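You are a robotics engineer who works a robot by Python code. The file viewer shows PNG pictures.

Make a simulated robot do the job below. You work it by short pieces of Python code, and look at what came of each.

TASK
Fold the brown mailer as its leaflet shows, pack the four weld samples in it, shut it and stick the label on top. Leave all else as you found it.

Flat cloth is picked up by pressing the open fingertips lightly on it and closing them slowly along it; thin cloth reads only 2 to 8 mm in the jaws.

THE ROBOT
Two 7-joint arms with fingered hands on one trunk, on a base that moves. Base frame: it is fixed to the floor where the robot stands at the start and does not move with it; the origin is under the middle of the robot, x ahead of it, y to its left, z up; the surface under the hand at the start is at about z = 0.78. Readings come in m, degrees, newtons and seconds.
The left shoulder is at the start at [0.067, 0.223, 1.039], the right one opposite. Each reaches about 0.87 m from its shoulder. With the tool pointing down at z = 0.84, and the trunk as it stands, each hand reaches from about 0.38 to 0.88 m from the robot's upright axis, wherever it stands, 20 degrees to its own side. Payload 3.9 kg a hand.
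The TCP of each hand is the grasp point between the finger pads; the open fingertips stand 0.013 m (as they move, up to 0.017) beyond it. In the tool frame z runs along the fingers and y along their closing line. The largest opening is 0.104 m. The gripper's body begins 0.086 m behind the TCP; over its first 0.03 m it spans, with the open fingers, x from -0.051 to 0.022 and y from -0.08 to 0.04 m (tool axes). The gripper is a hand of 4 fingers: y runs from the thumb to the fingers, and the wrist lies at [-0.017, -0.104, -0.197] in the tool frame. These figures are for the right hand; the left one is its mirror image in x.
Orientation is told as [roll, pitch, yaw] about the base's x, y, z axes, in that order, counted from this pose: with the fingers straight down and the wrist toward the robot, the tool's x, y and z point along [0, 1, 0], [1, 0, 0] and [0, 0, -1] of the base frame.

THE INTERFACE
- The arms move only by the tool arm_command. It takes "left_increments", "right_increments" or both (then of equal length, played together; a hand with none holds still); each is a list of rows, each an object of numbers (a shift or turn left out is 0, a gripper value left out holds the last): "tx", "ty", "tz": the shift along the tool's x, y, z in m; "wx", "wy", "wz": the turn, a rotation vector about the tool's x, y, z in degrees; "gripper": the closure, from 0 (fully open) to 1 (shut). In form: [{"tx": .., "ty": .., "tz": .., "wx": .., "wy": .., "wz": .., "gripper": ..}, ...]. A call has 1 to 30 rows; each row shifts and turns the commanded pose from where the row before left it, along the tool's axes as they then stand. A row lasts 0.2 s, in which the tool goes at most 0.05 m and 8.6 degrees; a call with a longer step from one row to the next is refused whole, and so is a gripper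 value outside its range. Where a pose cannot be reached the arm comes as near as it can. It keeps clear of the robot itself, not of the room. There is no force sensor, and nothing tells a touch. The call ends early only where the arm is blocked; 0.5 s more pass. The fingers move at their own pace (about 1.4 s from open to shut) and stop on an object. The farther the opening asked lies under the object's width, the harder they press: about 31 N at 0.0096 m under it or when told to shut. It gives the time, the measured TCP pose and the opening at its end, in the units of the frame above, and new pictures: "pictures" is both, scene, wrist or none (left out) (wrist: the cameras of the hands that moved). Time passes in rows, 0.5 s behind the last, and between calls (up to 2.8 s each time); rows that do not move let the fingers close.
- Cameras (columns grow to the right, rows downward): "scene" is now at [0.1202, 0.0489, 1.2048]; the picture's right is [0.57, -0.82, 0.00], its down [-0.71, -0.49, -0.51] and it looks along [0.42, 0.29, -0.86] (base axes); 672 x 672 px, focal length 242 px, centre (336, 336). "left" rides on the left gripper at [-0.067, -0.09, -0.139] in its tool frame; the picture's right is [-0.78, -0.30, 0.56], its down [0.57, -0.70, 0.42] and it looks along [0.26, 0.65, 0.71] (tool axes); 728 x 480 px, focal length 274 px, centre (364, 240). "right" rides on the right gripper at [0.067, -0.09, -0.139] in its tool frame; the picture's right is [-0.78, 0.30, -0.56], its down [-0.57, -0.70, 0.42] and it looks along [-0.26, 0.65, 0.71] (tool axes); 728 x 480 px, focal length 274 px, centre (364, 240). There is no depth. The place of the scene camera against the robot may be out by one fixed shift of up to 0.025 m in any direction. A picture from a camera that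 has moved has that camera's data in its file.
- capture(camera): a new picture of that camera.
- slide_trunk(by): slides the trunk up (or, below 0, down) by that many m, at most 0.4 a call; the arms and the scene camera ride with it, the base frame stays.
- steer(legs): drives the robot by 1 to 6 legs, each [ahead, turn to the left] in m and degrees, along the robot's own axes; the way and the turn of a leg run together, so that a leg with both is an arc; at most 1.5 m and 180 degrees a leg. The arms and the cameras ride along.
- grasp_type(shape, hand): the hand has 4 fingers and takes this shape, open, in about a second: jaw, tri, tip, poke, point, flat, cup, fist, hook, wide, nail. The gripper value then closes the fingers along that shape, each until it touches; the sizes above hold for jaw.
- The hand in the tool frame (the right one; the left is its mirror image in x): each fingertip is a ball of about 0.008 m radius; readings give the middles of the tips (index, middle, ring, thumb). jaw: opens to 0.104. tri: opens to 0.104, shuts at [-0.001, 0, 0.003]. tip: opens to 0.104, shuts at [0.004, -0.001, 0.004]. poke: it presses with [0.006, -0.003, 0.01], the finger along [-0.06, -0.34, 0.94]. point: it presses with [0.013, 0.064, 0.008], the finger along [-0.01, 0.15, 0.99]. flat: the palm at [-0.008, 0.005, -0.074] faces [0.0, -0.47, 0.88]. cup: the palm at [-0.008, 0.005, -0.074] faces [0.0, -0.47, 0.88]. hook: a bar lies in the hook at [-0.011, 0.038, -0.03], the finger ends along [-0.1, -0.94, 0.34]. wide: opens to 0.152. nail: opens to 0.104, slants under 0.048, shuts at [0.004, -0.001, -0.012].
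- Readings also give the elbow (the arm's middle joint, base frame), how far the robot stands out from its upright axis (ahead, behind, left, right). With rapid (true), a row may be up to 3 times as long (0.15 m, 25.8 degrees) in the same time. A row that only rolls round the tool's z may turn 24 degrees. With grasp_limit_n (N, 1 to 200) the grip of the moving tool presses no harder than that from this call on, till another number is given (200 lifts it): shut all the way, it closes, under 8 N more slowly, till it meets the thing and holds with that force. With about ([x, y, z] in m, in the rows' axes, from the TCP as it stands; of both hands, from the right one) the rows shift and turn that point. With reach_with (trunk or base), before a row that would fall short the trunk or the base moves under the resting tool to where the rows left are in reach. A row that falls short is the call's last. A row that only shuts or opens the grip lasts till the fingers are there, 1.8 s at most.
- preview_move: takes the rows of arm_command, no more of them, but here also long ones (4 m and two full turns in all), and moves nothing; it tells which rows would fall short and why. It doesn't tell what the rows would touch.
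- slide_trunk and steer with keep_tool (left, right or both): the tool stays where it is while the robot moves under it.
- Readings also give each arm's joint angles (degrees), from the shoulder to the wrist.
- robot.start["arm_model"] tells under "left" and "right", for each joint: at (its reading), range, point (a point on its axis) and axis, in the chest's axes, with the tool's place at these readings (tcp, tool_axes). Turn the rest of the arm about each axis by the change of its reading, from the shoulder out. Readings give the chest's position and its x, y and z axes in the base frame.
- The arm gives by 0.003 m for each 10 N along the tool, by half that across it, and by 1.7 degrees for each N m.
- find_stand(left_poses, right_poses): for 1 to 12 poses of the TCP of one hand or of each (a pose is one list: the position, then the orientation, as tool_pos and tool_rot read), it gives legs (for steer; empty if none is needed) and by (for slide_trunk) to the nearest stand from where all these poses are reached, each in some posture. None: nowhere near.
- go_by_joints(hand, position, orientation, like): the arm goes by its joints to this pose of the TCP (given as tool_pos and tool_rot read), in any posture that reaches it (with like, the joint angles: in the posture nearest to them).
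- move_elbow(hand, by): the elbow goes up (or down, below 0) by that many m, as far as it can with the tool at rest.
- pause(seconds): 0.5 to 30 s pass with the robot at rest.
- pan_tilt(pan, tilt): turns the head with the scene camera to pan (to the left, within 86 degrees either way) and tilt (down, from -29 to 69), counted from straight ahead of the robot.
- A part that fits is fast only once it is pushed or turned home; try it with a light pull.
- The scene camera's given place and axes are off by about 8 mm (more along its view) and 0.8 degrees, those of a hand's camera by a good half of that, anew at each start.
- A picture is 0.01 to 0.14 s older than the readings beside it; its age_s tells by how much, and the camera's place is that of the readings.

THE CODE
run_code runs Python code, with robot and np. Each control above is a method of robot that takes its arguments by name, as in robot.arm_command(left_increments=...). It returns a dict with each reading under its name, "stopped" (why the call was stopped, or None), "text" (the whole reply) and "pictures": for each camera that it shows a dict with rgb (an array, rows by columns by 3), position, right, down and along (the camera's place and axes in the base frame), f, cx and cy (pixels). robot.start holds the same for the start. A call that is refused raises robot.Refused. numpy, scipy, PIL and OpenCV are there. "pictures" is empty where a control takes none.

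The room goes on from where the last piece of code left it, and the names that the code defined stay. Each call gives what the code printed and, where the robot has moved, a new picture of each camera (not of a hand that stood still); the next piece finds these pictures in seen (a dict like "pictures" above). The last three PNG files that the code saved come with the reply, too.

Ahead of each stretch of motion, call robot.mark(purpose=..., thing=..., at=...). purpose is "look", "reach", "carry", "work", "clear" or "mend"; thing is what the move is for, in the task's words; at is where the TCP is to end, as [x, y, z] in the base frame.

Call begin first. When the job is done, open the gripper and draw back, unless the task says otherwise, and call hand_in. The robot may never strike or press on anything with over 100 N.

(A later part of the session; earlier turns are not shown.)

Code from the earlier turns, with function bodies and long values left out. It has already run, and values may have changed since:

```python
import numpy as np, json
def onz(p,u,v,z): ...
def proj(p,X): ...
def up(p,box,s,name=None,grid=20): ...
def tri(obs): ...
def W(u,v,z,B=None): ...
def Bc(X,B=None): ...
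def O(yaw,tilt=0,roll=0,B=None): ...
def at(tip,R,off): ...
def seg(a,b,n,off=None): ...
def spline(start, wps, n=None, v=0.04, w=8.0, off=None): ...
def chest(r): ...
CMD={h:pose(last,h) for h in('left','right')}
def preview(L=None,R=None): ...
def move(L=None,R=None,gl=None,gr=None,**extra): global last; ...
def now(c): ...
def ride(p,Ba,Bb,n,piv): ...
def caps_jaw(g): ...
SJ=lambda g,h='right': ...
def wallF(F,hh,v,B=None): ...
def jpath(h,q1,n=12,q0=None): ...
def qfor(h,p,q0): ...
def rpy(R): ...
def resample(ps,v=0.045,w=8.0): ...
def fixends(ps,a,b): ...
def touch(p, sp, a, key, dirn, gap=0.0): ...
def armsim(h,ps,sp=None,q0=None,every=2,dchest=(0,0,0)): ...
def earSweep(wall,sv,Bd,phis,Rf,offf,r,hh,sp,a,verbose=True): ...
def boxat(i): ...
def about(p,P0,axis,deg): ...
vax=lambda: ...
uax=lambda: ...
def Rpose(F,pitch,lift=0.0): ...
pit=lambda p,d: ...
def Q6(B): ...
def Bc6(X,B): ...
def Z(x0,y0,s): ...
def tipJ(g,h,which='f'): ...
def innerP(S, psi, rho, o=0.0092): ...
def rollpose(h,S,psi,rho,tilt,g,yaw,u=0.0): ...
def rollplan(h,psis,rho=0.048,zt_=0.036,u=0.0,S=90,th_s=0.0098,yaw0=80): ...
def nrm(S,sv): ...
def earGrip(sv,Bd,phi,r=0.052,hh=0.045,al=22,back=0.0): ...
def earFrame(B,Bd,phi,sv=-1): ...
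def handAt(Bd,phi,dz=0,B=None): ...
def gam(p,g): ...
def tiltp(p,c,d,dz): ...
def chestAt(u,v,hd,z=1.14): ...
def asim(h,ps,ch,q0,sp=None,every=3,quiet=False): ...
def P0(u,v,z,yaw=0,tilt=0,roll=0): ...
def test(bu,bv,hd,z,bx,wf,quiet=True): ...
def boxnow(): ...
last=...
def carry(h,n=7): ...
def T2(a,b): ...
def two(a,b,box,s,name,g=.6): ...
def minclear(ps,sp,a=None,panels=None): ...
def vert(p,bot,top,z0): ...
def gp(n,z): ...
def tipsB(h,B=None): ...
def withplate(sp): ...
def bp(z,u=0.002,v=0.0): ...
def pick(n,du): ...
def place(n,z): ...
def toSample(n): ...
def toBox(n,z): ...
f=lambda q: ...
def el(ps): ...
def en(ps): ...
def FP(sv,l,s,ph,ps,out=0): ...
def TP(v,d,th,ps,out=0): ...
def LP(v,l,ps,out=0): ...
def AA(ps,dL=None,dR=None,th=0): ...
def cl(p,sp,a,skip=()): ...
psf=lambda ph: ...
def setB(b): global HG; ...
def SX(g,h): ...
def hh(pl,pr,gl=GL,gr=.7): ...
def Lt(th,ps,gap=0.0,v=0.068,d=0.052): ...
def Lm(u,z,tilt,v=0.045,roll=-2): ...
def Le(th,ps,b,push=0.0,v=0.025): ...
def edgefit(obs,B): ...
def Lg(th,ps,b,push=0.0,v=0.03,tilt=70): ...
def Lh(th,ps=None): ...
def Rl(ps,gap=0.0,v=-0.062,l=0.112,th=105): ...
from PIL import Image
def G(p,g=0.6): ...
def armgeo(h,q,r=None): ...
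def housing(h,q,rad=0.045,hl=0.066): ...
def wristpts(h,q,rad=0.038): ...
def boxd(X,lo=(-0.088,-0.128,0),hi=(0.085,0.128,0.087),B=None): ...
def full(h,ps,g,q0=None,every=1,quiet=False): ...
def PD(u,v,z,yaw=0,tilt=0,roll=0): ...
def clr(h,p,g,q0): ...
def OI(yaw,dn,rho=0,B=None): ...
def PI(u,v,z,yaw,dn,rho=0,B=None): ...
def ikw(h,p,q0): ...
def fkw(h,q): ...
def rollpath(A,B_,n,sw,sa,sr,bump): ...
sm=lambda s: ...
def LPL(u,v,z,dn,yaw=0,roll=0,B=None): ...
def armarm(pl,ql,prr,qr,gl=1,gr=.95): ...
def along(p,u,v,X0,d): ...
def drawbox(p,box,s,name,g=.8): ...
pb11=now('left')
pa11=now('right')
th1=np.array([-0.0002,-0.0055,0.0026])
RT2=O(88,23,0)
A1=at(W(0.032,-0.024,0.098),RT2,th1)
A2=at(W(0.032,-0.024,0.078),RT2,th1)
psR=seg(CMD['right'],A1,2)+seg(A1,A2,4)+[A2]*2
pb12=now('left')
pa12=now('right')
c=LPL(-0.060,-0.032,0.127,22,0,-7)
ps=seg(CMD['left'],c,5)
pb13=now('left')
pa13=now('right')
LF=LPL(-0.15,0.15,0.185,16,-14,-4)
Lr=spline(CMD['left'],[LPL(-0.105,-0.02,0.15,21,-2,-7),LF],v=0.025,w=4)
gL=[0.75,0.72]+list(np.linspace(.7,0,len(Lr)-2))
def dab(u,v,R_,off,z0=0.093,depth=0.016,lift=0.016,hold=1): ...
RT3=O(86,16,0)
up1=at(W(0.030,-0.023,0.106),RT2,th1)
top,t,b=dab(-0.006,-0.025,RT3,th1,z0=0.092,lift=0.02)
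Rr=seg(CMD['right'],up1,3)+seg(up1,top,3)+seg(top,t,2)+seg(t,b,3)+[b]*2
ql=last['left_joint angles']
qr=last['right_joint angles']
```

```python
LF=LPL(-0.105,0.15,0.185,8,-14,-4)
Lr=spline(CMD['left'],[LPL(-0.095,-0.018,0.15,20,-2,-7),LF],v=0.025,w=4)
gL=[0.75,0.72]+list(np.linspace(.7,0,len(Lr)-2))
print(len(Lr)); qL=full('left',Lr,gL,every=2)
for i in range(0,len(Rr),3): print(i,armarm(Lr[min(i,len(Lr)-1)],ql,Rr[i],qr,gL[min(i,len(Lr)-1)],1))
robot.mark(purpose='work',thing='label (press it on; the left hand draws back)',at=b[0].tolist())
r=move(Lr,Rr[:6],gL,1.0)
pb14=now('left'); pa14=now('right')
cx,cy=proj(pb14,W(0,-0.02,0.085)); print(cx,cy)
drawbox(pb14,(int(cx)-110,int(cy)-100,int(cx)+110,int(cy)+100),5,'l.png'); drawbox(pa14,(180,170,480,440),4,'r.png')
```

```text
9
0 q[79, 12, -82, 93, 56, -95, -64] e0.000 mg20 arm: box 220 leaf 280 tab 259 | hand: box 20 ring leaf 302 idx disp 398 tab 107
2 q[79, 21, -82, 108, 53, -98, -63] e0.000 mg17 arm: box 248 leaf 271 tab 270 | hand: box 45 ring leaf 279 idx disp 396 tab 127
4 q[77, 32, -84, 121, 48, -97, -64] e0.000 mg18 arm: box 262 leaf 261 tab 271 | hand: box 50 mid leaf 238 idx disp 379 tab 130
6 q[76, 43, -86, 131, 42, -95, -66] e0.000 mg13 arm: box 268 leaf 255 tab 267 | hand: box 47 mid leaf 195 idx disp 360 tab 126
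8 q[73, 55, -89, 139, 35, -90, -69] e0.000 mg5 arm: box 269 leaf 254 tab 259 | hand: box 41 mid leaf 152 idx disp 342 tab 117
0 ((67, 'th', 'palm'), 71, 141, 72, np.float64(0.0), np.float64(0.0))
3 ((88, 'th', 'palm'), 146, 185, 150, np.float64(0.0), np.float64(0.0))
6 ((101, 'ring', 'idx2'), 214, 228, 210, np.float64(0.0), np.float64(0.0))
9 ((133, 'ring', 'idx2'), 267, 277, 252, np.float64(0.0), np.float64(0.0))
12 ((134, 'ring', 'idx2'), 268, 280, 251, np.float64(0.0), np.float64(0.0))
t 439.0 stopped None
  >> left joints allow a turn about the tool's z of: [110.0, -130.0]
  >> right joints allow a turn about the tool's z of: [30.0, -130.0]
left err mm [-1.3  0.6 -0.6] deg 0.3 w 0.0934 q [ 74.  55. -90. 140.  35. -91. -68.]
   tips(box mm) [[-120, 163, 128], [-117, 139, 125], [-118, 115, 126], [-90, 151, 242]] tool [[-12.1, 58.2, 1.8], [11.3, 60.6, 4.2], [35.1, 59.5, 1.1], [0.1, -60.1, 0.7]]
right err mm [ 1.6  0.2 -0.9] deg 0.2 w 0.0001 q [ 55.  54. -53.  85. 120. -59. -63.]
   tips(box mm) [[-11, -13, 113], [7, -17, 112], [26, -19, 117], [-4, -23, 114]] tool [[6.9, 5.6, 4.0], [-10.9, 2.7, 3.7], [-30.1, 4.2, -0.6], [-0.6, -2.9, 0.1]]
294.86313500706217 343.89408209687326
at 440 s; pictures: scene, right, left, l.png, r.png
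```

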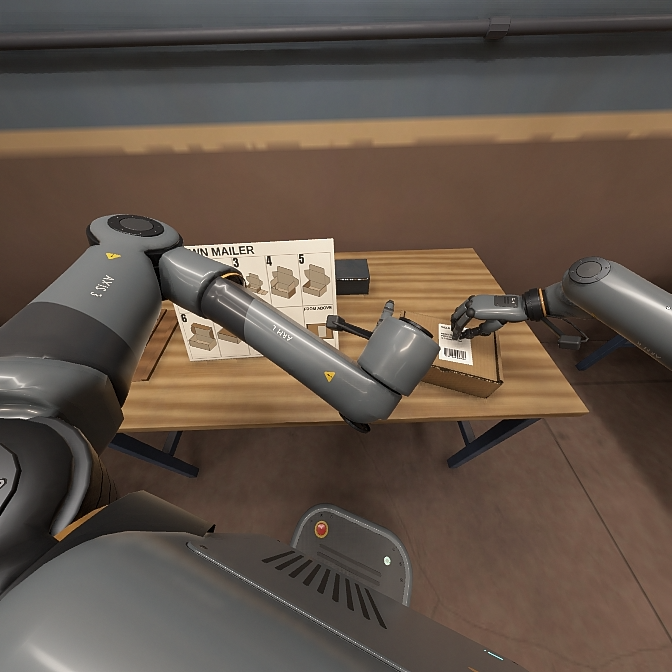

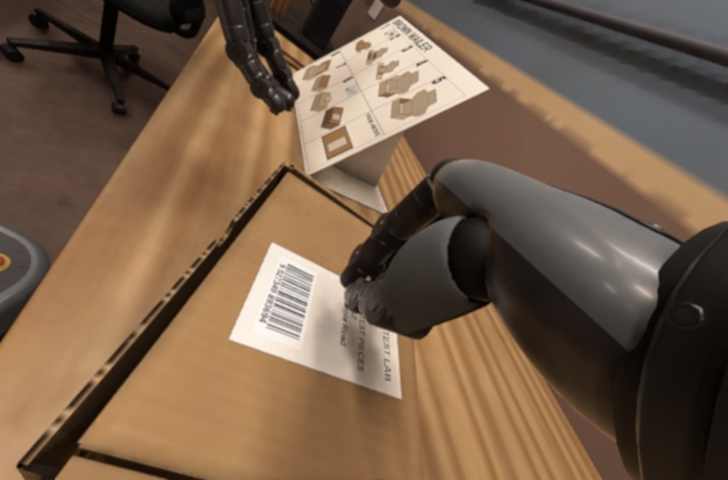

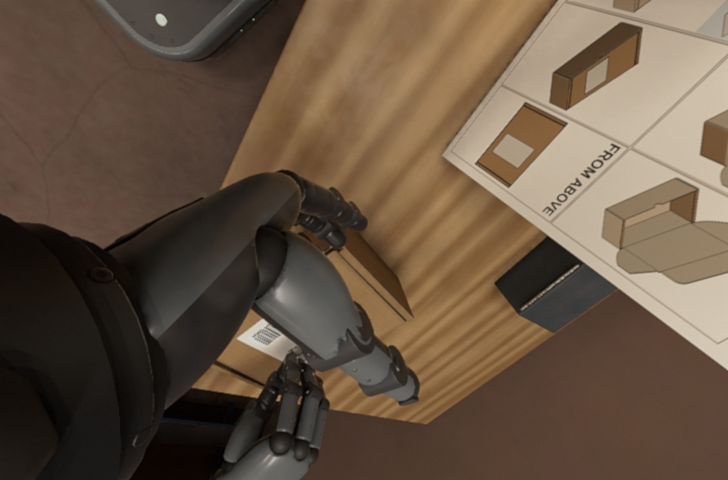

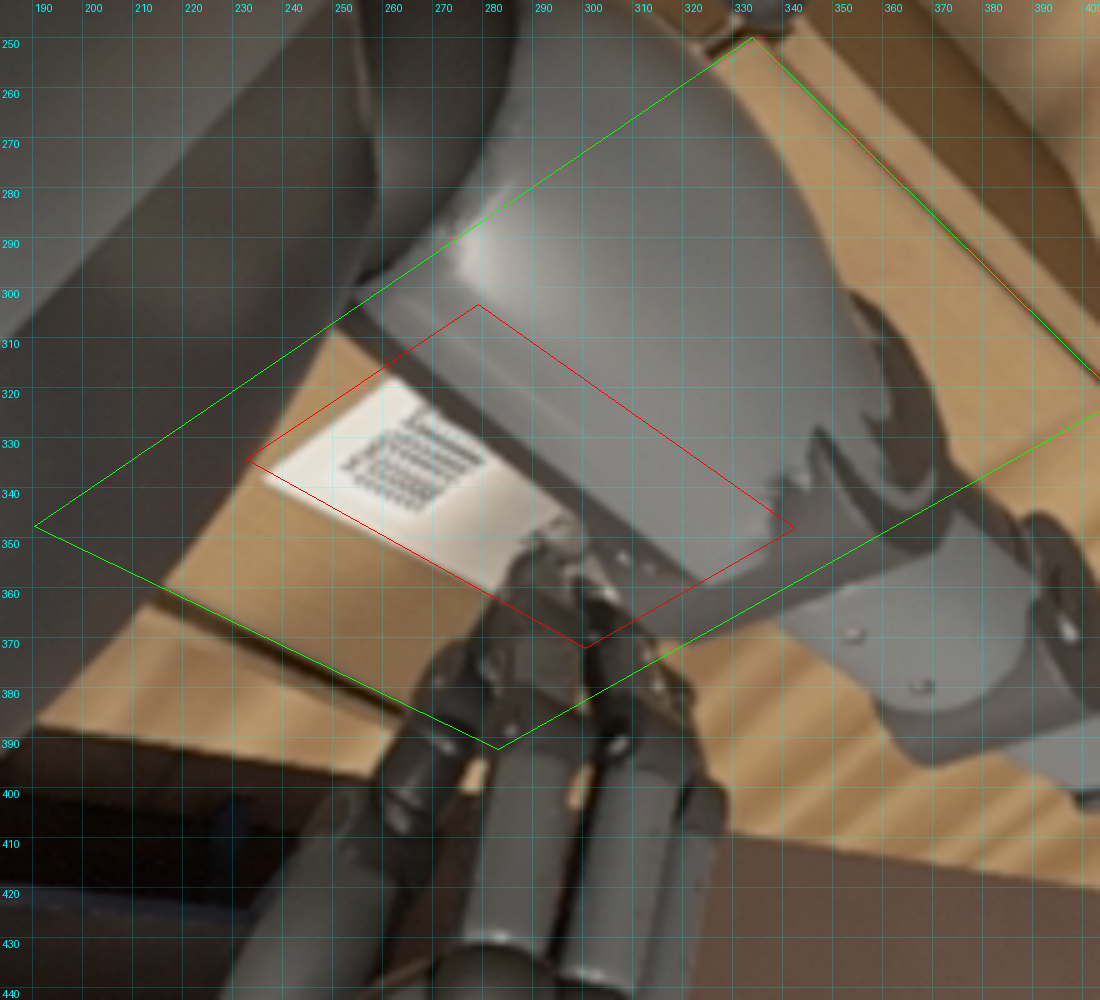

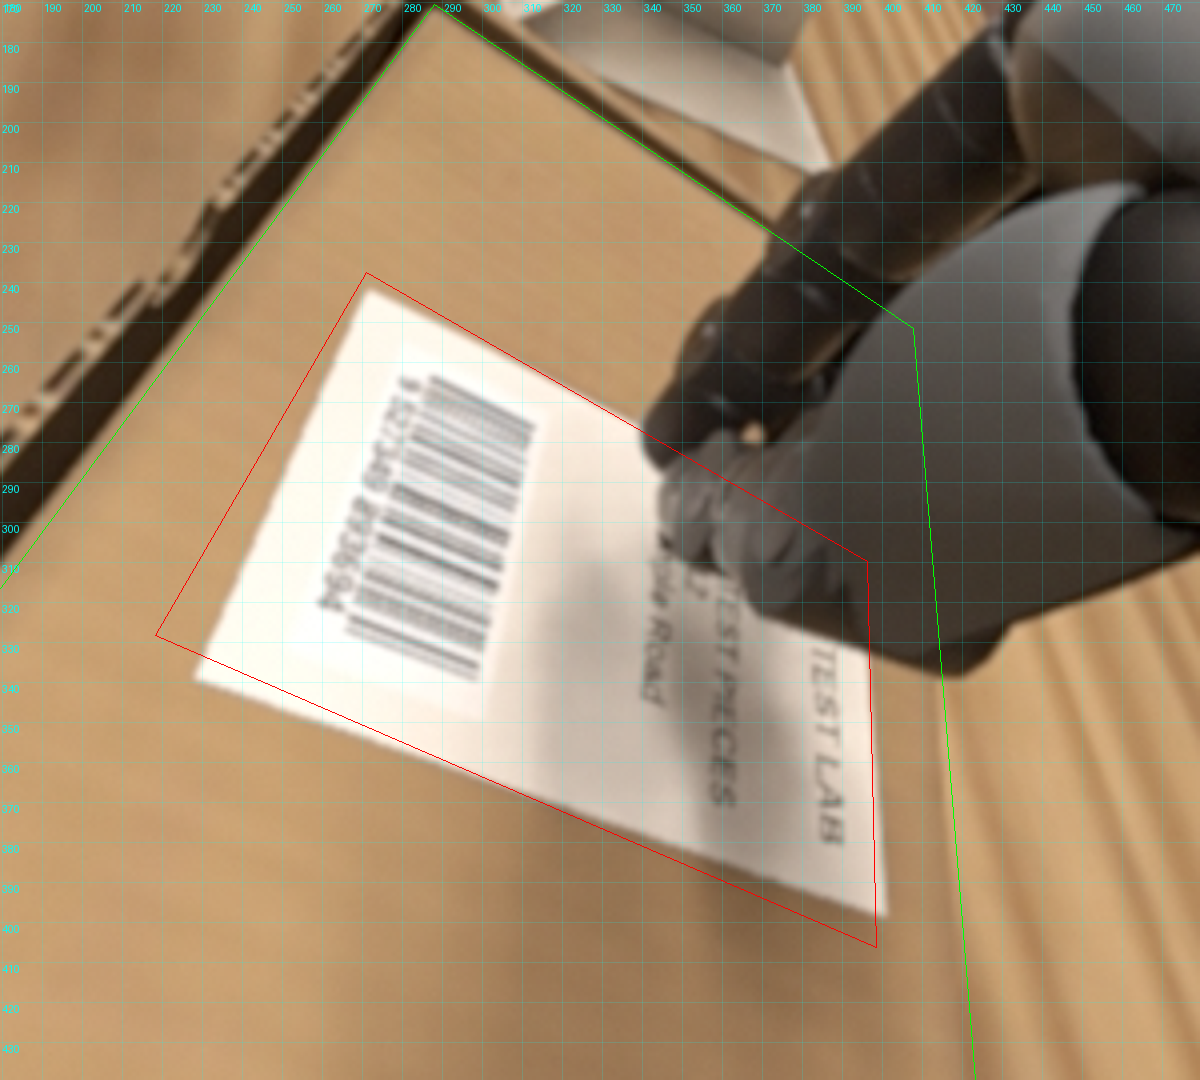

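```python
zl=W(0,0,0.083)[2]
print([np.round(Bc(onz(pa14,u,v,zl))[:2],4).tolist() for u,v in[(272,241.5),(227.5,339),(401.5,398.7)]])
top,t,b=dab(-0.006,-0.025,RT3,th1,z0=0.092,depth=0.018)
RT4=O(86,12,0)
top2,t2,b2=dab(-0.045,-0.028,RT4,th1,z0=0.0905,depth=0.018,lift=0.011)
u1=at(W(-0.008,-0.025,0.100),RT3,th1)
ps=seg(CMD['right'],t,2)+seg(t,b,3)+[b]*3+seg(b,u1,2)+spline(u1,[at(W(-0.026,-0.0265,0.106),O(86,14,0),th1),top2,t2],n=4)+seg(t2,b2,3)+[b2]*2
print(len(ps)); full('right',ps,1.0,every=6)
robot.mark(purpose='work',thing='label (press it on)',at=b2[0].tolist())
r=move(None,ps,None,1.0)
pa15=now('right'); pS15=now('scene')
drawbox(pa15,(230,150,560,430),3.6,'r.png'); drawbox(pS15,(400,290,540,410),7,'s.png')
```

```text
[[-0.0633, 0.0119], [-0.0588, -0.0643], [0.0591, -0.0541]]
19
0 q[54, 53, -53, 85, 120, -58, -64] e0.000 mg44 arm: box 135 leaf 421 tab 215 | hand: box 7 th leaf 274 idx2 disp 310 tab 94
6 q[53, 51, -54, 82, 119, -58, -67] e0.000 mg45 arm: box 108 leaf 414 tab 186 | hand: box -22 th leaf 269 idx2 disp 305 tab 65
12 q[53, 60, -55, 97, 117, -54, -57] e0.000 mg47 arm: box 143 leaf 422 tab 224 | hand: box 7 th leaf 276 idx2 disp 333 tab 94
18 q[51, 58, -57, 95, 115, -53, -59] e0.000 mg49 arm: box 114 leaf 412 tab 195 | hand: box -24 th leaf 269 idx2 disp 330 tab 63
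t 444.7 stopped None
  >> right joints allow a turn about the tool's z of: [30.0, -140.0]
left err mm [-6.8  0.2  2.6] deg 0.3 w 0.0934 q [ 74.  54. -90. 140.  35. -91. -68.]
   tips(box mm) [[-126, 162, 130], [-122, 139, 128], [-124, 115, 129], [-96, 150, 246]] tool [[-12.1, 59.0, 1.7], [11.3, 60.6, 4.2], [35.1, 59.5, 1.1], [0.1, -60.1, 0.7]]
right err mm [-0.1  0.2 17.4] deg 0.8 w 0.0001 q [ 52.  58. -56.  95. 116. -54. -59.]
   tips(box mm) [[-51, -15, 91], [-34, -20, 92], [-15, -21, 95], [-46, -25, 92]] tool [[6.5, 7.1, 4.0], [-11.0, 3.5, 2.8], [-30.1, 4.2, -0.6], [0.6, -2.4, 1.3]]
at 446 s; pictures: scene, right, left, r.png, s.png
```

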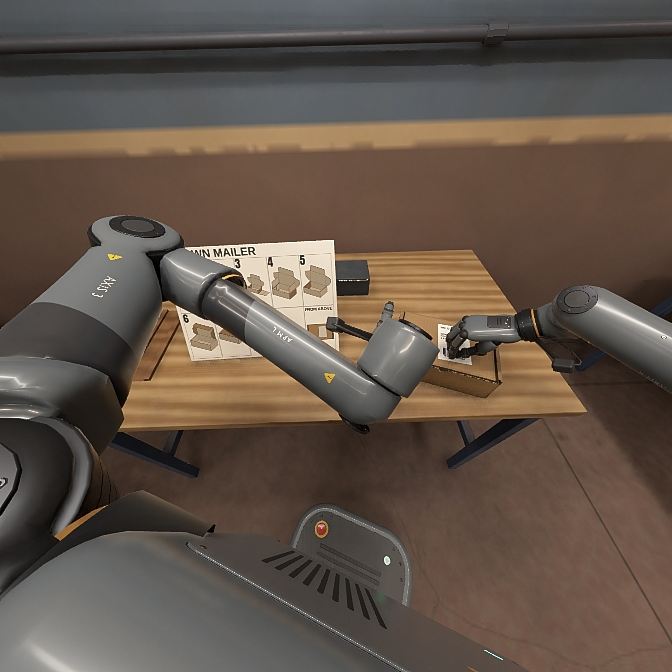

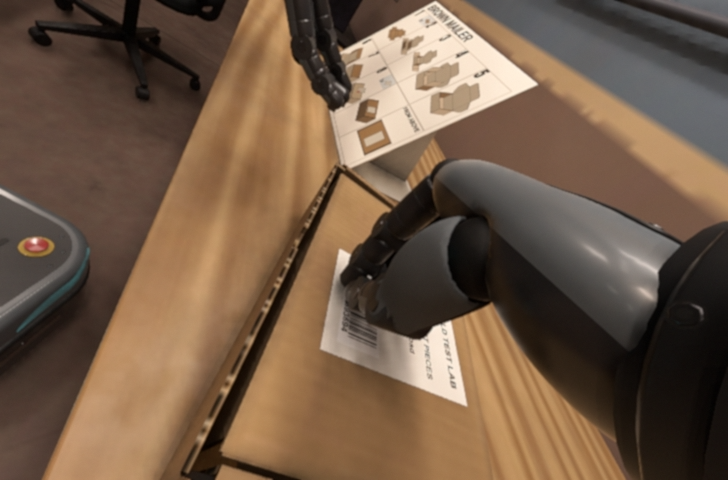

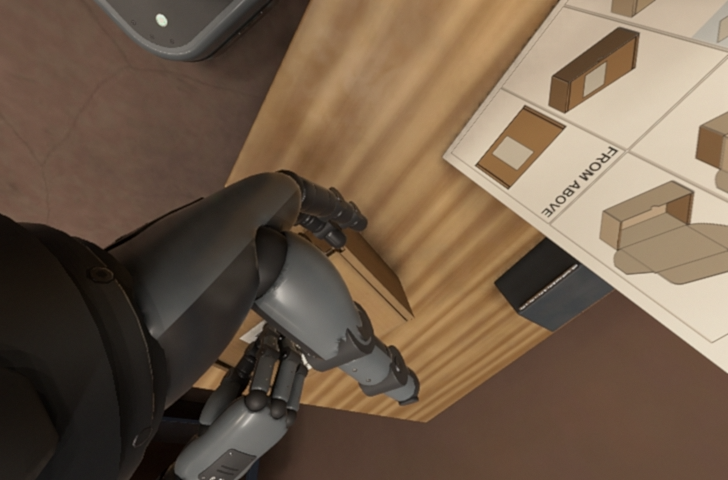

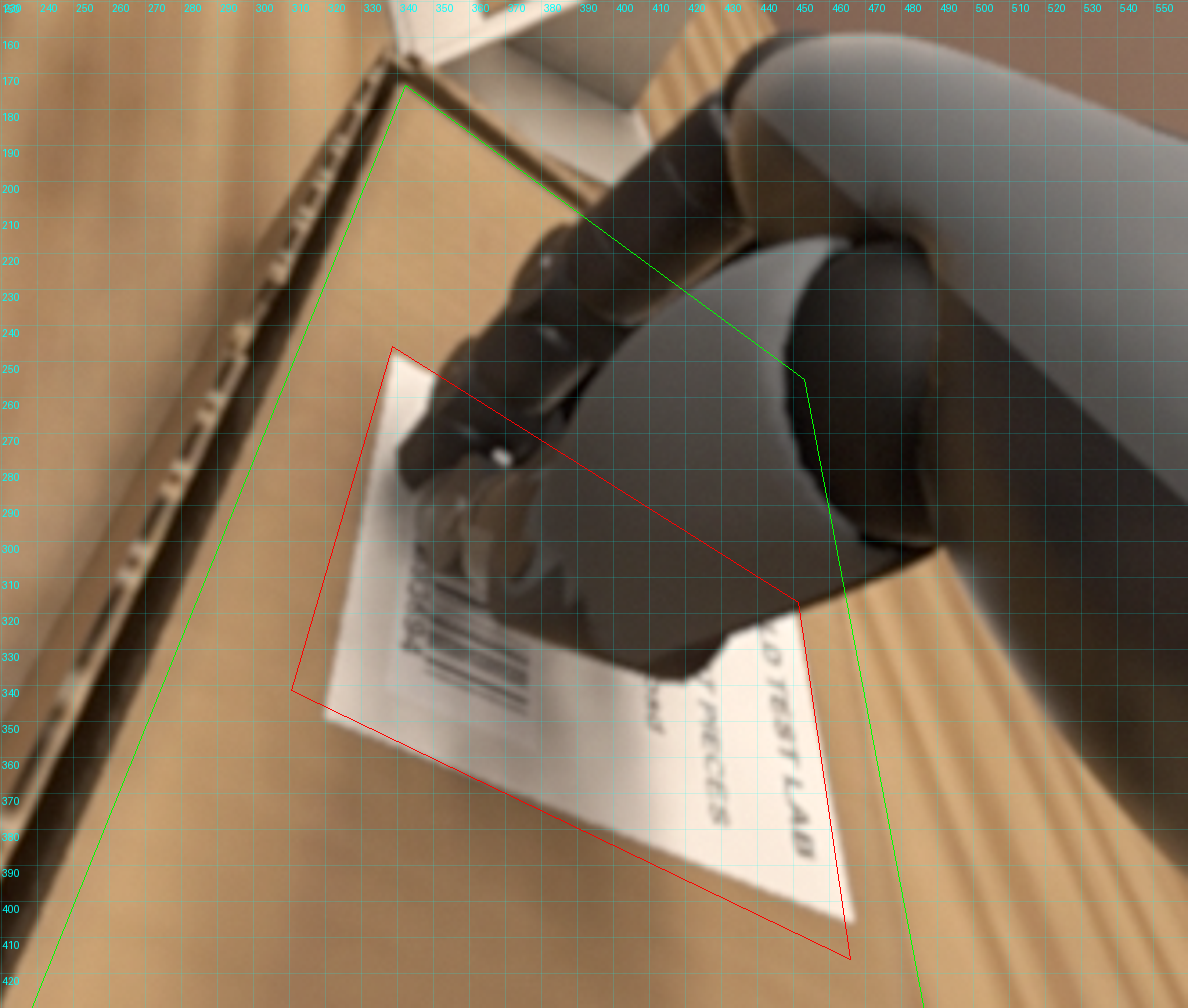

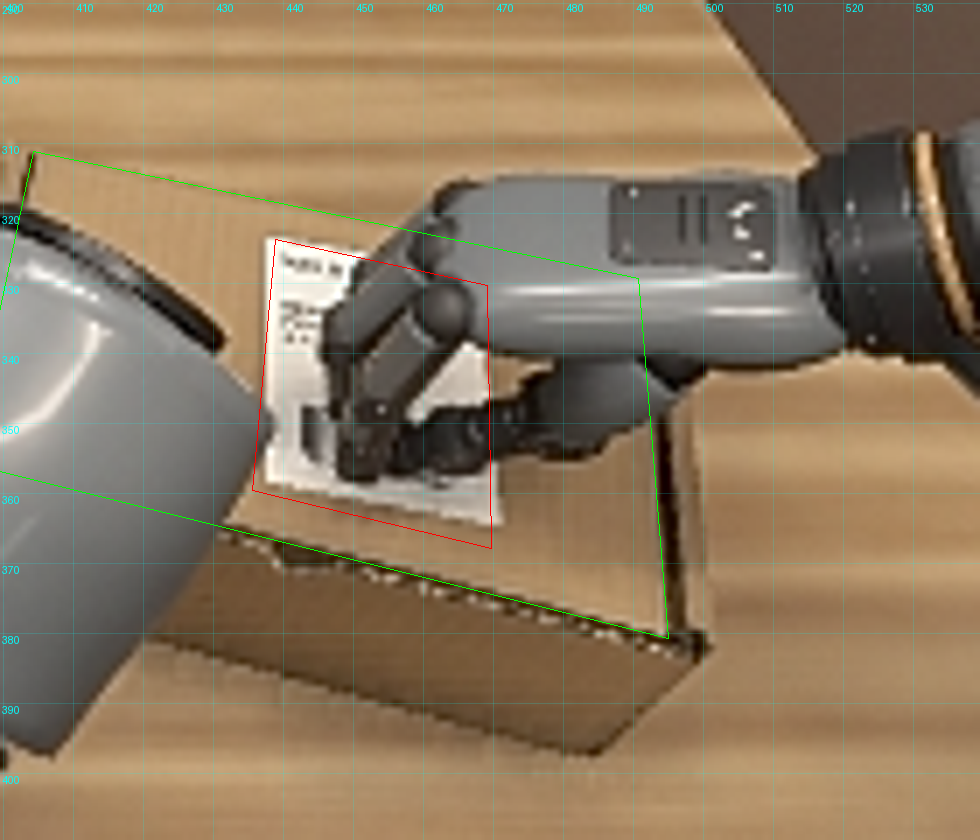

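```python
RS=O(93,2,2)
def SP(u,z): return (W(u,-0.0212+0.075*(u+0.003),z),RS)
u2=at(W(-0.045,-0.027,0.102),RT4,th1)
ps=seg(CMD['right'],u2,3)+seg(u2,SP(-0.045,0.106),3); g=[1,1,1,0.85,0.72,0.66]
ps+=seg(ps[-1],SP(-0.045,0.096),2); ps+=seg(ps[-1],SP(-0.045,0.072),4); ps+=[ps[-1]]*2; ps+=seg(ps[-1],SP(-0.025,0.0735),4)
g+=[0.66]*(len(ps)-len(g))
full('right',ps,g,every=6); preview(None,ps+[SP(0.04,0.076)] if False else ps)
robot.mark(purpose='work',thing='label (smooth it down)',at=SP(0.04,0.076)[0].tolist())
r=move(None,ps,None,g)
pa16=now('right'); pS16=now('scene')
drawbox(pa16,(230,170,560,450),3.6,'r.png'); drawbox(pS16,(400,290,540,410),7,'s.png')
```

```text
0 q[52, 57, -57, 94, 115, -54, -59] e0.000 mg49 arm: box 123 leaf 414 tab 204 | hand: box -14 th leaf 271 idx2 disp 331 tab 73
6 q[60, 54, -61, 91, 111, -64, -56] e0.000 mg51 arm: box 155 leaf 387 tab 242 | hand: box 3 mid leaf 260 ring2 disp 323 tab 90
12 q[58, 52, -62, 89, 110, -62, -58] e0.000 mg53 arm: box 126 leaf 378 tab 213 | hand: box -26 mid leaf 255 ring2 disp 319 tab 61
17 q[60, 49, -62, 83, 110, -64, -60] e0.000 mg51 arm: box 128 leaf 372 tab 214 | hand: box -25 mid leaf 255 mid2 disp 304 tab 62
rows 18 every row is in reach
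right fingertips at the last pose, as now bent (base frame): [[0.302, 0.253, 0.85], [0.319, 0.249, 0.851], [0.338, 0.247, 0.853], [0.308, 0.243, 0.853]]
t 452.2 stopped None
  >> right joints allow a turn about the tool's z of: [200.0, -120.0]
left err mm [-6.5  1.2  2.2] deg 0.3 w 0.0934 q [ 74.  55. -90. 140.  35. -91. -68.]
   tips(box mm) [[-126, 163, 130], [-122, 140, 127], [-123, 116, 129], [-96, 151, 245]] tool [[-12.1, 59.0, 1.7], [11.3, 60.6, 4.2], [35.1, 59.5, 1.1], [0.1, -60.1, 0.7]]
right err mm [-3.   1.4 21.1] deg 1.7 w 0.0368 q [ 61.  51. -62.  87. 109. -65. -57.]
   tips(box mm) [[-37, 3, 91], [-19, 1, 91], [3, 6, 95], [-34, -48, 92]] tool [[8.2, 25.1, 4.0], [-10.2, 21.6, 3.1], [-32.2, 25.6, -0.6], [7.3, -26.0, 2.4]]
at 453 s; pictures: scene, right, r.png, s.png
```

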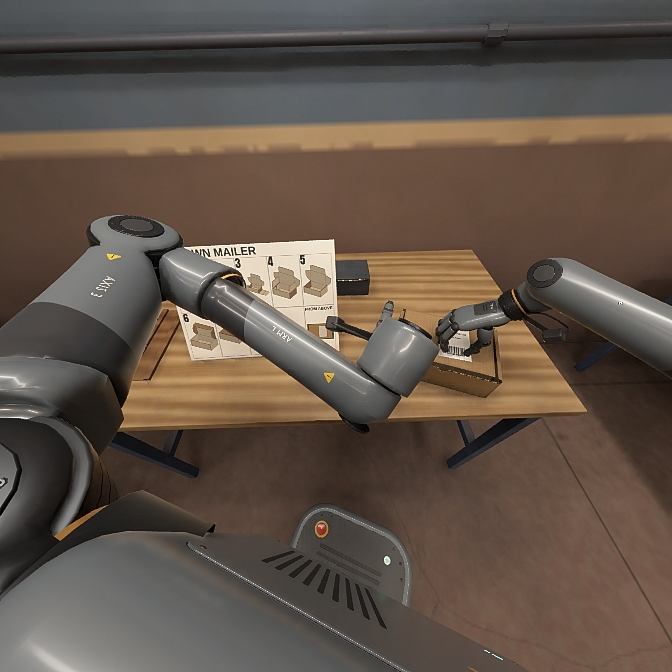

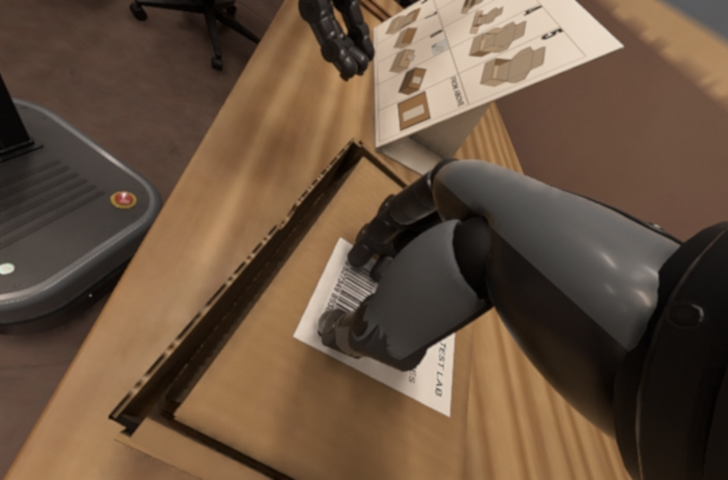

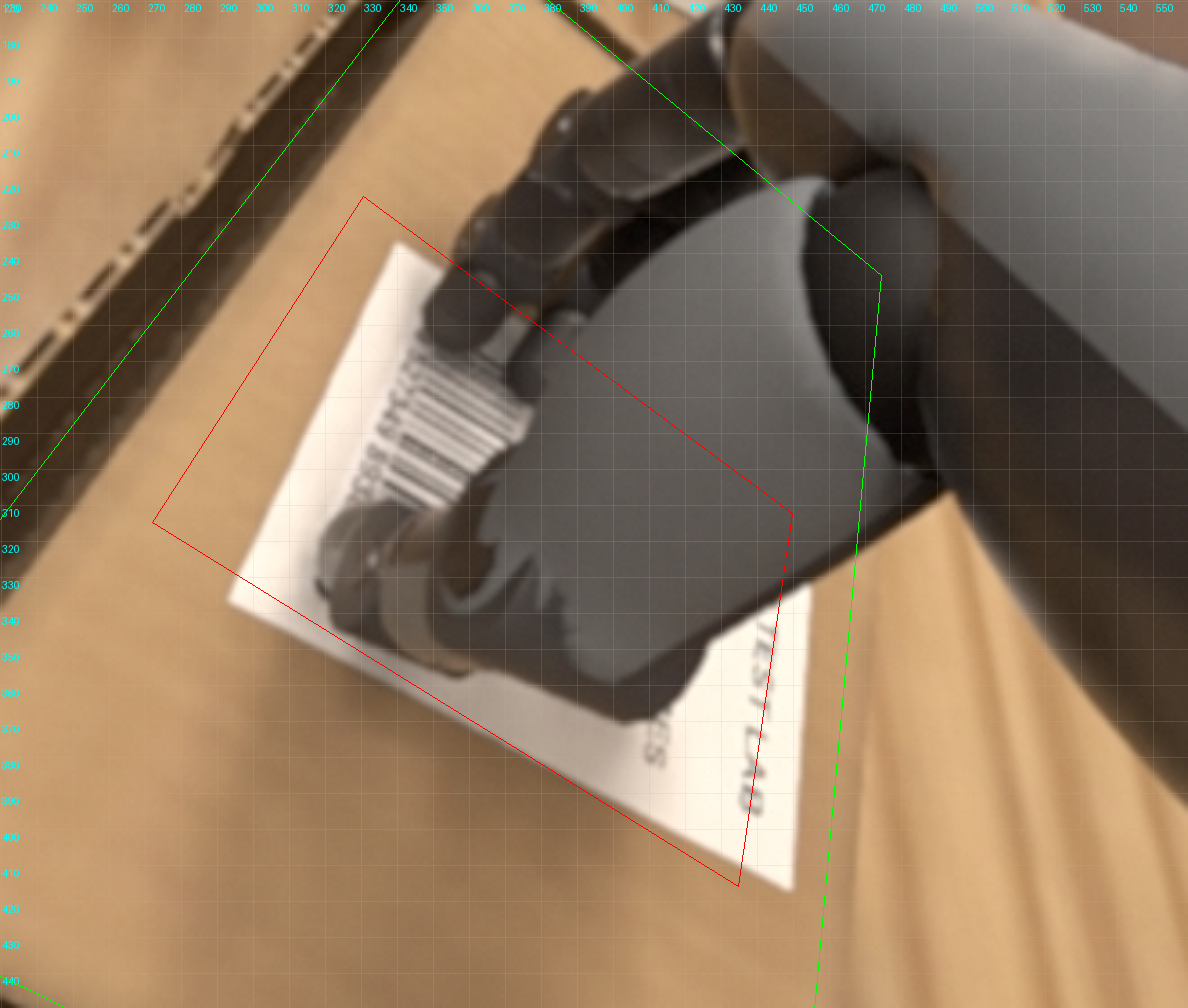

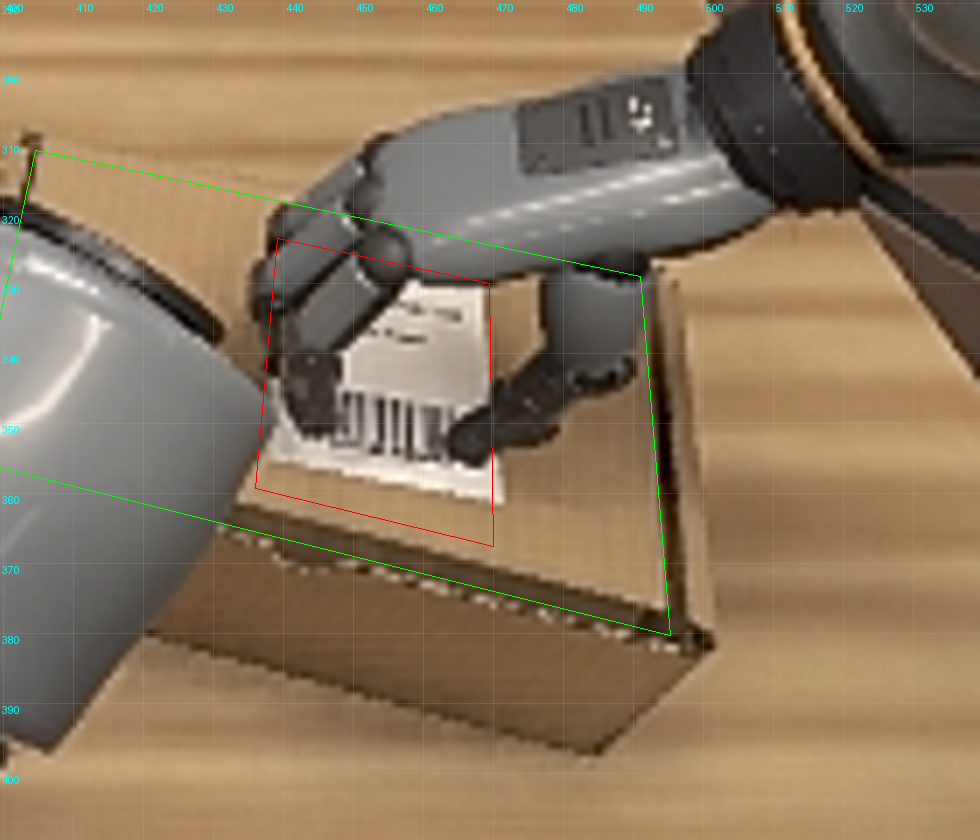

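```python
pb16=now('left')
up(G(pa16,.6),(90,110,480,480),3,'a.png',0)
a_=up(G(pb14,.6),(290,200,440,350),4,None,0); b_=up(G(pb16,.6),(290,200,440,350),4,None,0)
im=Image.new('RGB',(1200,600)); im.paste(a_,(0,0)); im.paste(b_,(600,0)); im.save('b.png')
for p,pts in((pa14,[(80,447),(288,173),(227.5,339),(272,241.5)]),(pa15,[(222,457),(342,173),(319.5,349),(338.5,247.5)]),(pa16,[(174,414),(361,157),(292.5,336),(340,236.5)])):
    print([np.round(Bc(onz(p,u,v,zl))[:2],4).tolist() for u,v in pts])
```

```text
[[-0.0835, -0.1148], [-0.0818, 0.1045], [-0.0588, -0.0643], [-0.0633, 0.0119]]
[[-0.0852, -0.114], [-0.0837, 0.1082], [-0.0595, -0.0629], [-0.0653, 0.0129]]
[[-0.0763, -0.1142], [-0.0753, 0.1033], [-0.0497, -0.0647], [-0.0547, 0.0113]]
at 455 s; pictures: a.png, b.png
```

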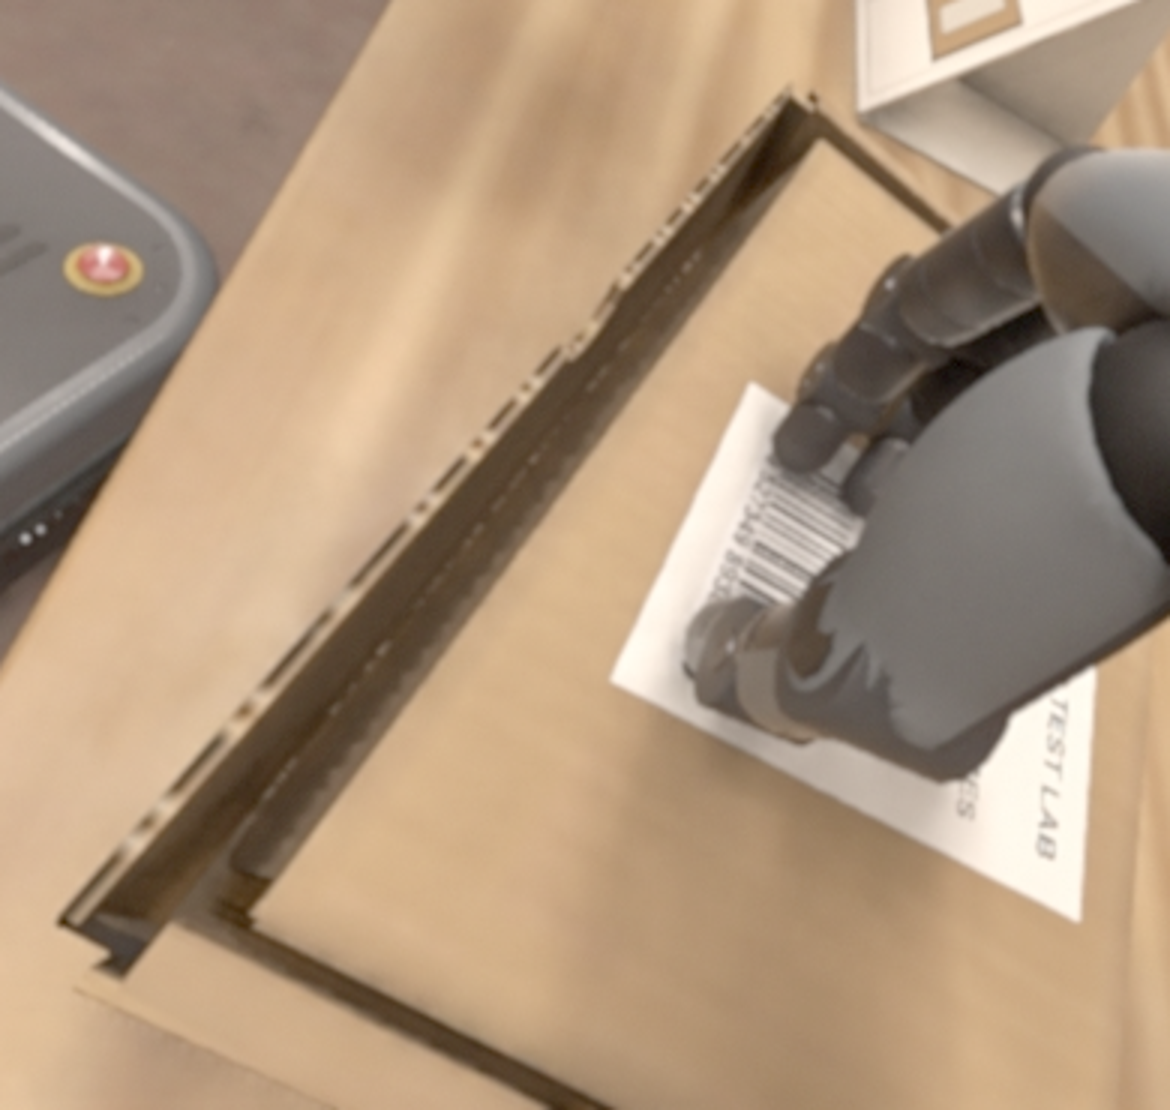

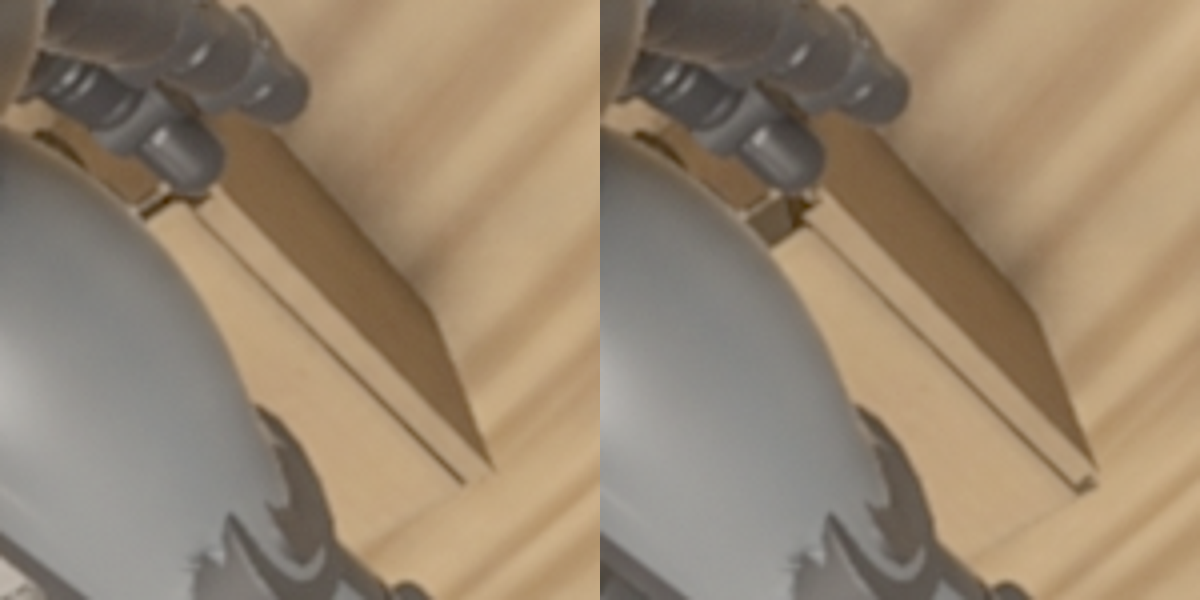

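```python
ps=seg(CMD['right'],SP(-0.046,0.074),5)
ps+=seg(ps[-1],SP(-0.046,0.101),3)
ps+=spline(ps[-1],[SP(-0.025,0.107),SP(-0.005,0.099)],n=4)
robot.mark(purpose='mend',thing='lid of the mailer',at=SP(-0.046,0.074)[0].tolist())
r=move(None,ps,None,0.66)
pa17=now('right'); pS17=now('scene'); pb17=now('left')
drawbox(pa17,(80,110,500,480),2.8,'r.png'); drawbox(pS17,(400,290,540,410),7,'s.png')
```

```text
t 459.2 stopped None
  >> right joints allow a turn about the tool's z of: [210.0, -70.0]
left err mm [-2.8  1.6  1.1] deg 0.3 w 0.0934 q [ 74.  55. -90. 140.  36. -91. -68.]
   tips(box mm) [[-122, 164, 129], [-119, 140, 126], [-120, 117, 128], [-92, 152, 244]] tool [[-12.1, 59.0, 1.7], [11.3, 60.6, 4.2], [35.1, 59.5, 1.1], [0.1, -60.1, 0.7]]
right err mm [ 3.2  0.1 -1.4] deg 0.0 w 0.0355 q [ 63.  48. -61.  80. 112. -68. -60.]
   tips(box mm) [[-12, 3, 95], [8, 4, 95], [29, 6, 98], [-1, -47, 93]] tool [[9.2, 24.5, 3.9], [-10.8, 24.4, 2.7], [-32.2, 25.6, -0.6], [0.0, -26.0, 3.3]]
at 461 s; pictures: scene, right, left, r.png, s.png
```

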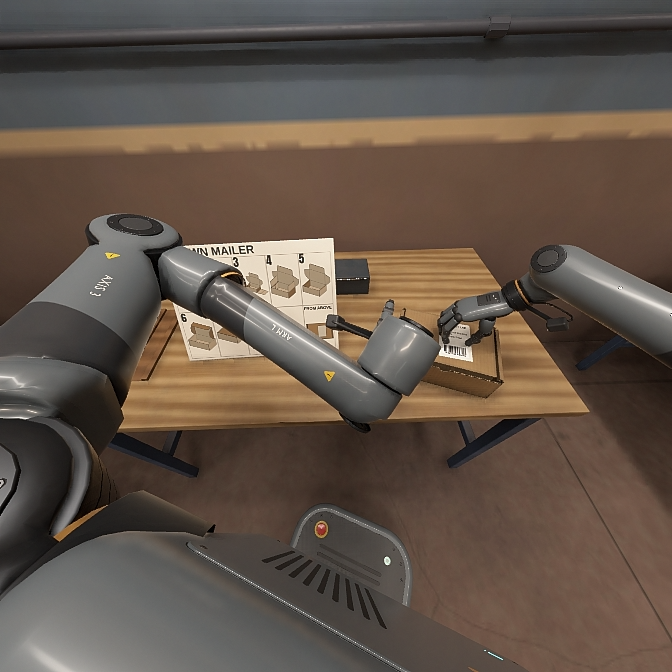

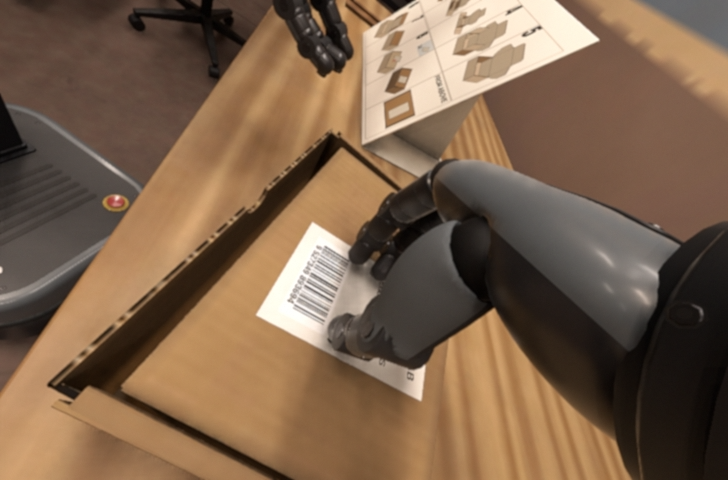

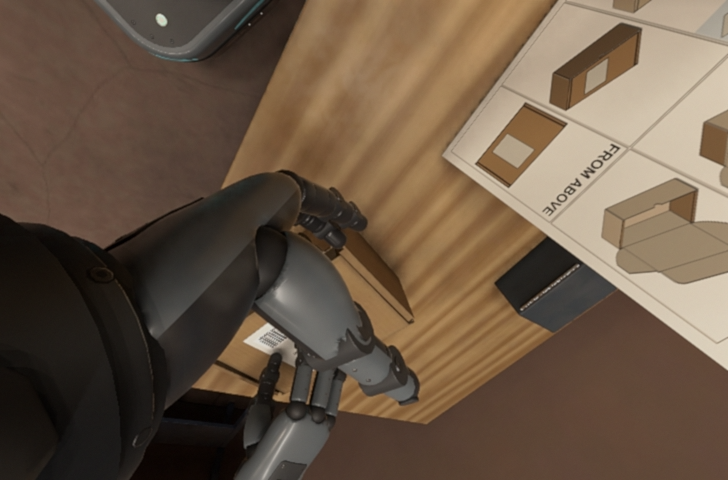

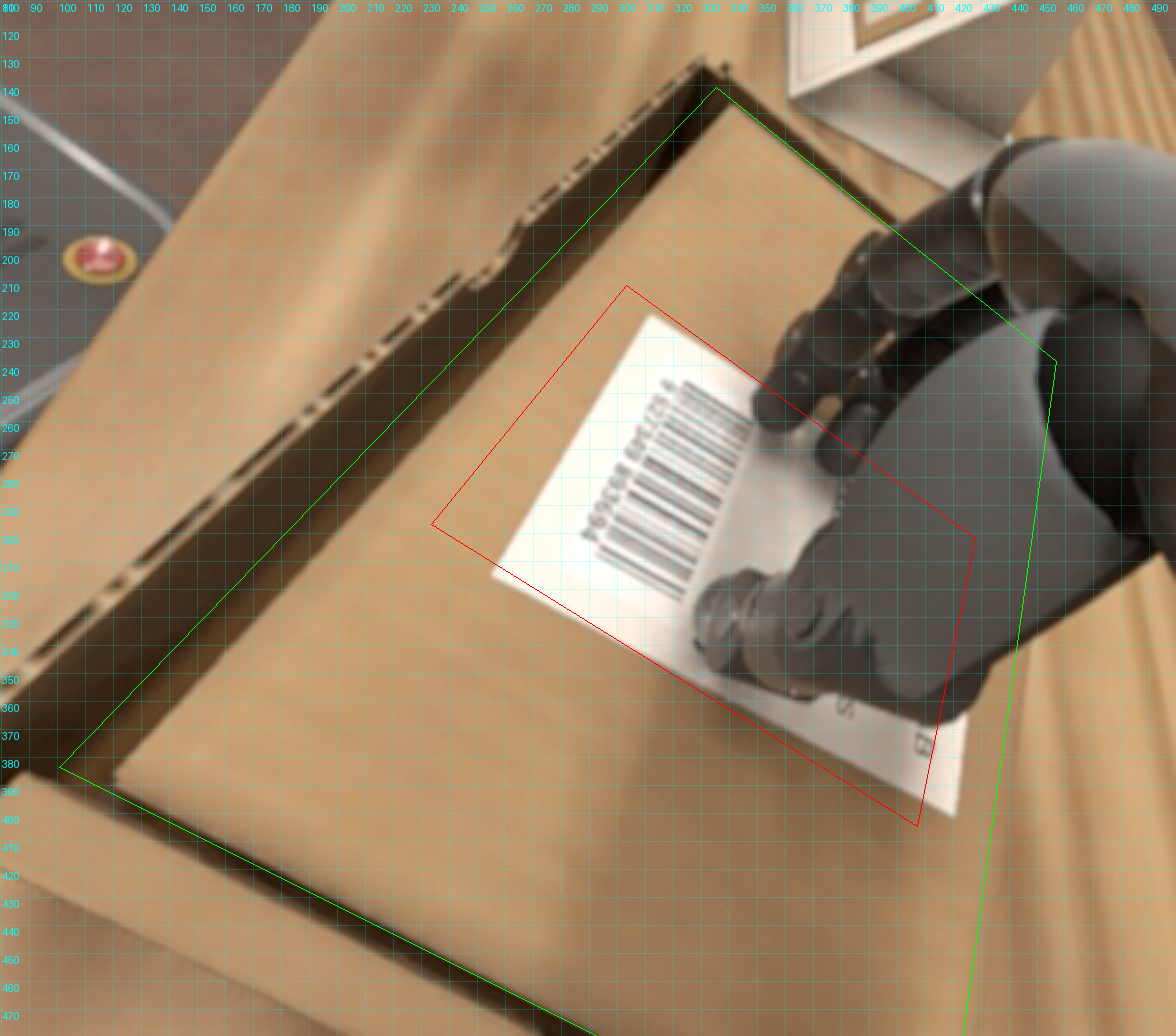

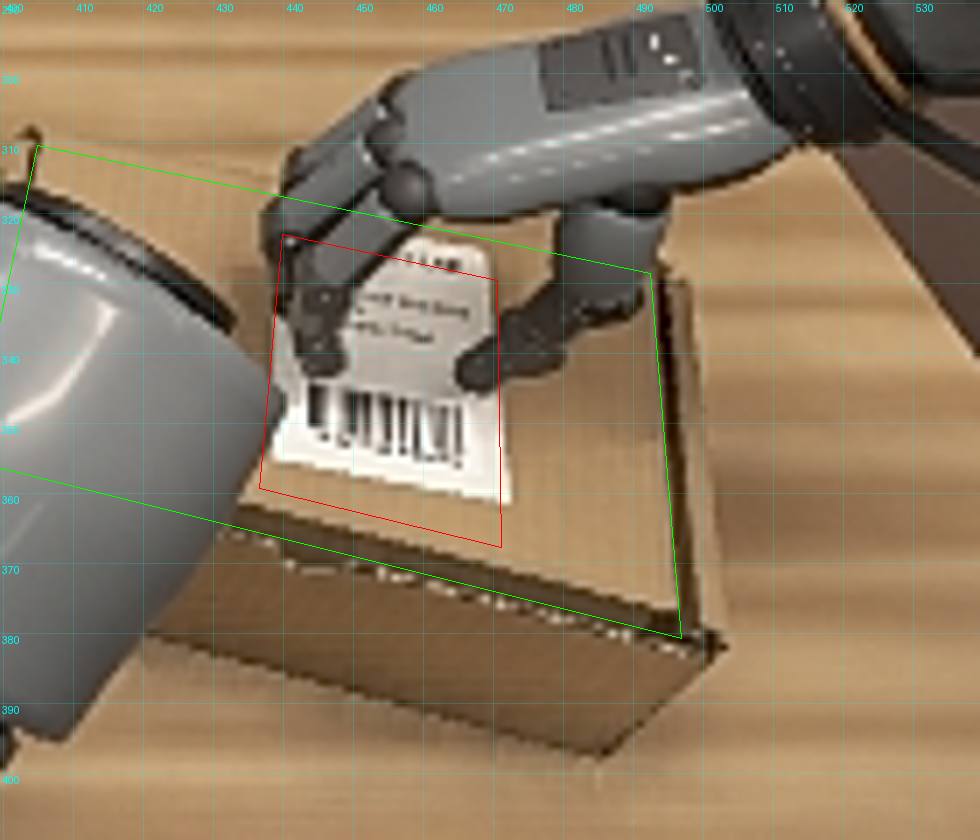

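```python
def SP2(u,z): return (W(u,-0.0215+0.075*(u-0.006),z),RS)
ps=seg(CMD['right'],SP2(0.001,0.075),4); ps+=[ps[-1]]*2
ps+=seg(ps[-1],SP2(0.0,0.106),4)
ps+=spline(ps[-1],[SP2(0.02,0.114),SP2(0.041,0.103)],n=4)
ps+=seg(ps[-1],SP2(0.043,0.077),4); ps+=[ps[-1]]*2
robot.mark(purpose='work',thing='label (press it on)',at=ps[-1][0].tolist())
r=move(None,ps,None,0.66)
ps=seg(CMD['right'],SP2(0.029,0.077),4)
robot.mark(purpose='mend',thing='lid of the mailer',at=ps[-1][0].tolist())
r=move(None,ps,None,0.66)
pa18=now('right'); pS18=now('scene')
drawbox(pa18,(20,90,480,480),2.6,'r.png'); drawbox(pS18,(400,290,540,410),7,'s.png')
```

```text
t 465.5 stopped None
  >> right joints allow a turn about the tool's z of: [200.0, -10.0]
left err mm [-6.   0.9  2. ] deg 0.2 w 0.0934 q [ 74.  55. -90. 140.  35. -91. -68.]
   tips(box mm) [[-125, 163, 130], [-122, 140, 127], [-123, 116, 129], [-95, 151, 245]] tool [[-12.1, 59.0, 1.7], [11.3, 60.6, 4.2], [35.1, 59.5, 1.1], [0.1, -60.1, 0.7]]
right err mm [ 1.2  0.4 20.3] deg 1.2 w 0.0379 q [ 68.  36. -60.  59. 111. -73. -68.]
   tips(box mm) [[34, 6, 94], [54, 7, 95], [75, 9, 98], [45, -46, 95]] tool [[9.2, 24.5, 3.9], [-10.8, 24.4, 2.7], [-32.2, 25.6, -0.6], [0.8, -27.7, 1.4]]
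t 467.1 stopped None
  >> right joints allow a turn about the tool's z of: [210.0, -30.0]
left err mm [-6.1  1.8  1.7] deg 0.2 w 0.0934 q [ 74.  55. -90. 140.  35. -91. -68.]
   tips(box mm) [[-125, 164, 129], [-122, 141, 127], [-123, 117, 128], [-95, 152, 245]] tool [[-12.1, 59.0, 1.7], [11.3, 60.6, 4.2], [35.1, 59.5, 1.1], [0.1, -60.1, 0.7]]
right err mm [ 5.7  2.4 18.5] deg 2.2 w 0.0349 q [ 67.  40. -61.  65. 111. -70. -66.]
   tips(box mm) [[24, 7, 92], [45, 9, 92], [65, 10, 96], [44, -44, 92]] tool [[9.2, 24.5, 3.9], [-11.9, 25.7, 4.0], [-32.2, 25.6, -0.6], [-7.5, -26.8, 3.0]]
at 468 s; pictures: scene, right, r.png, s.png
```

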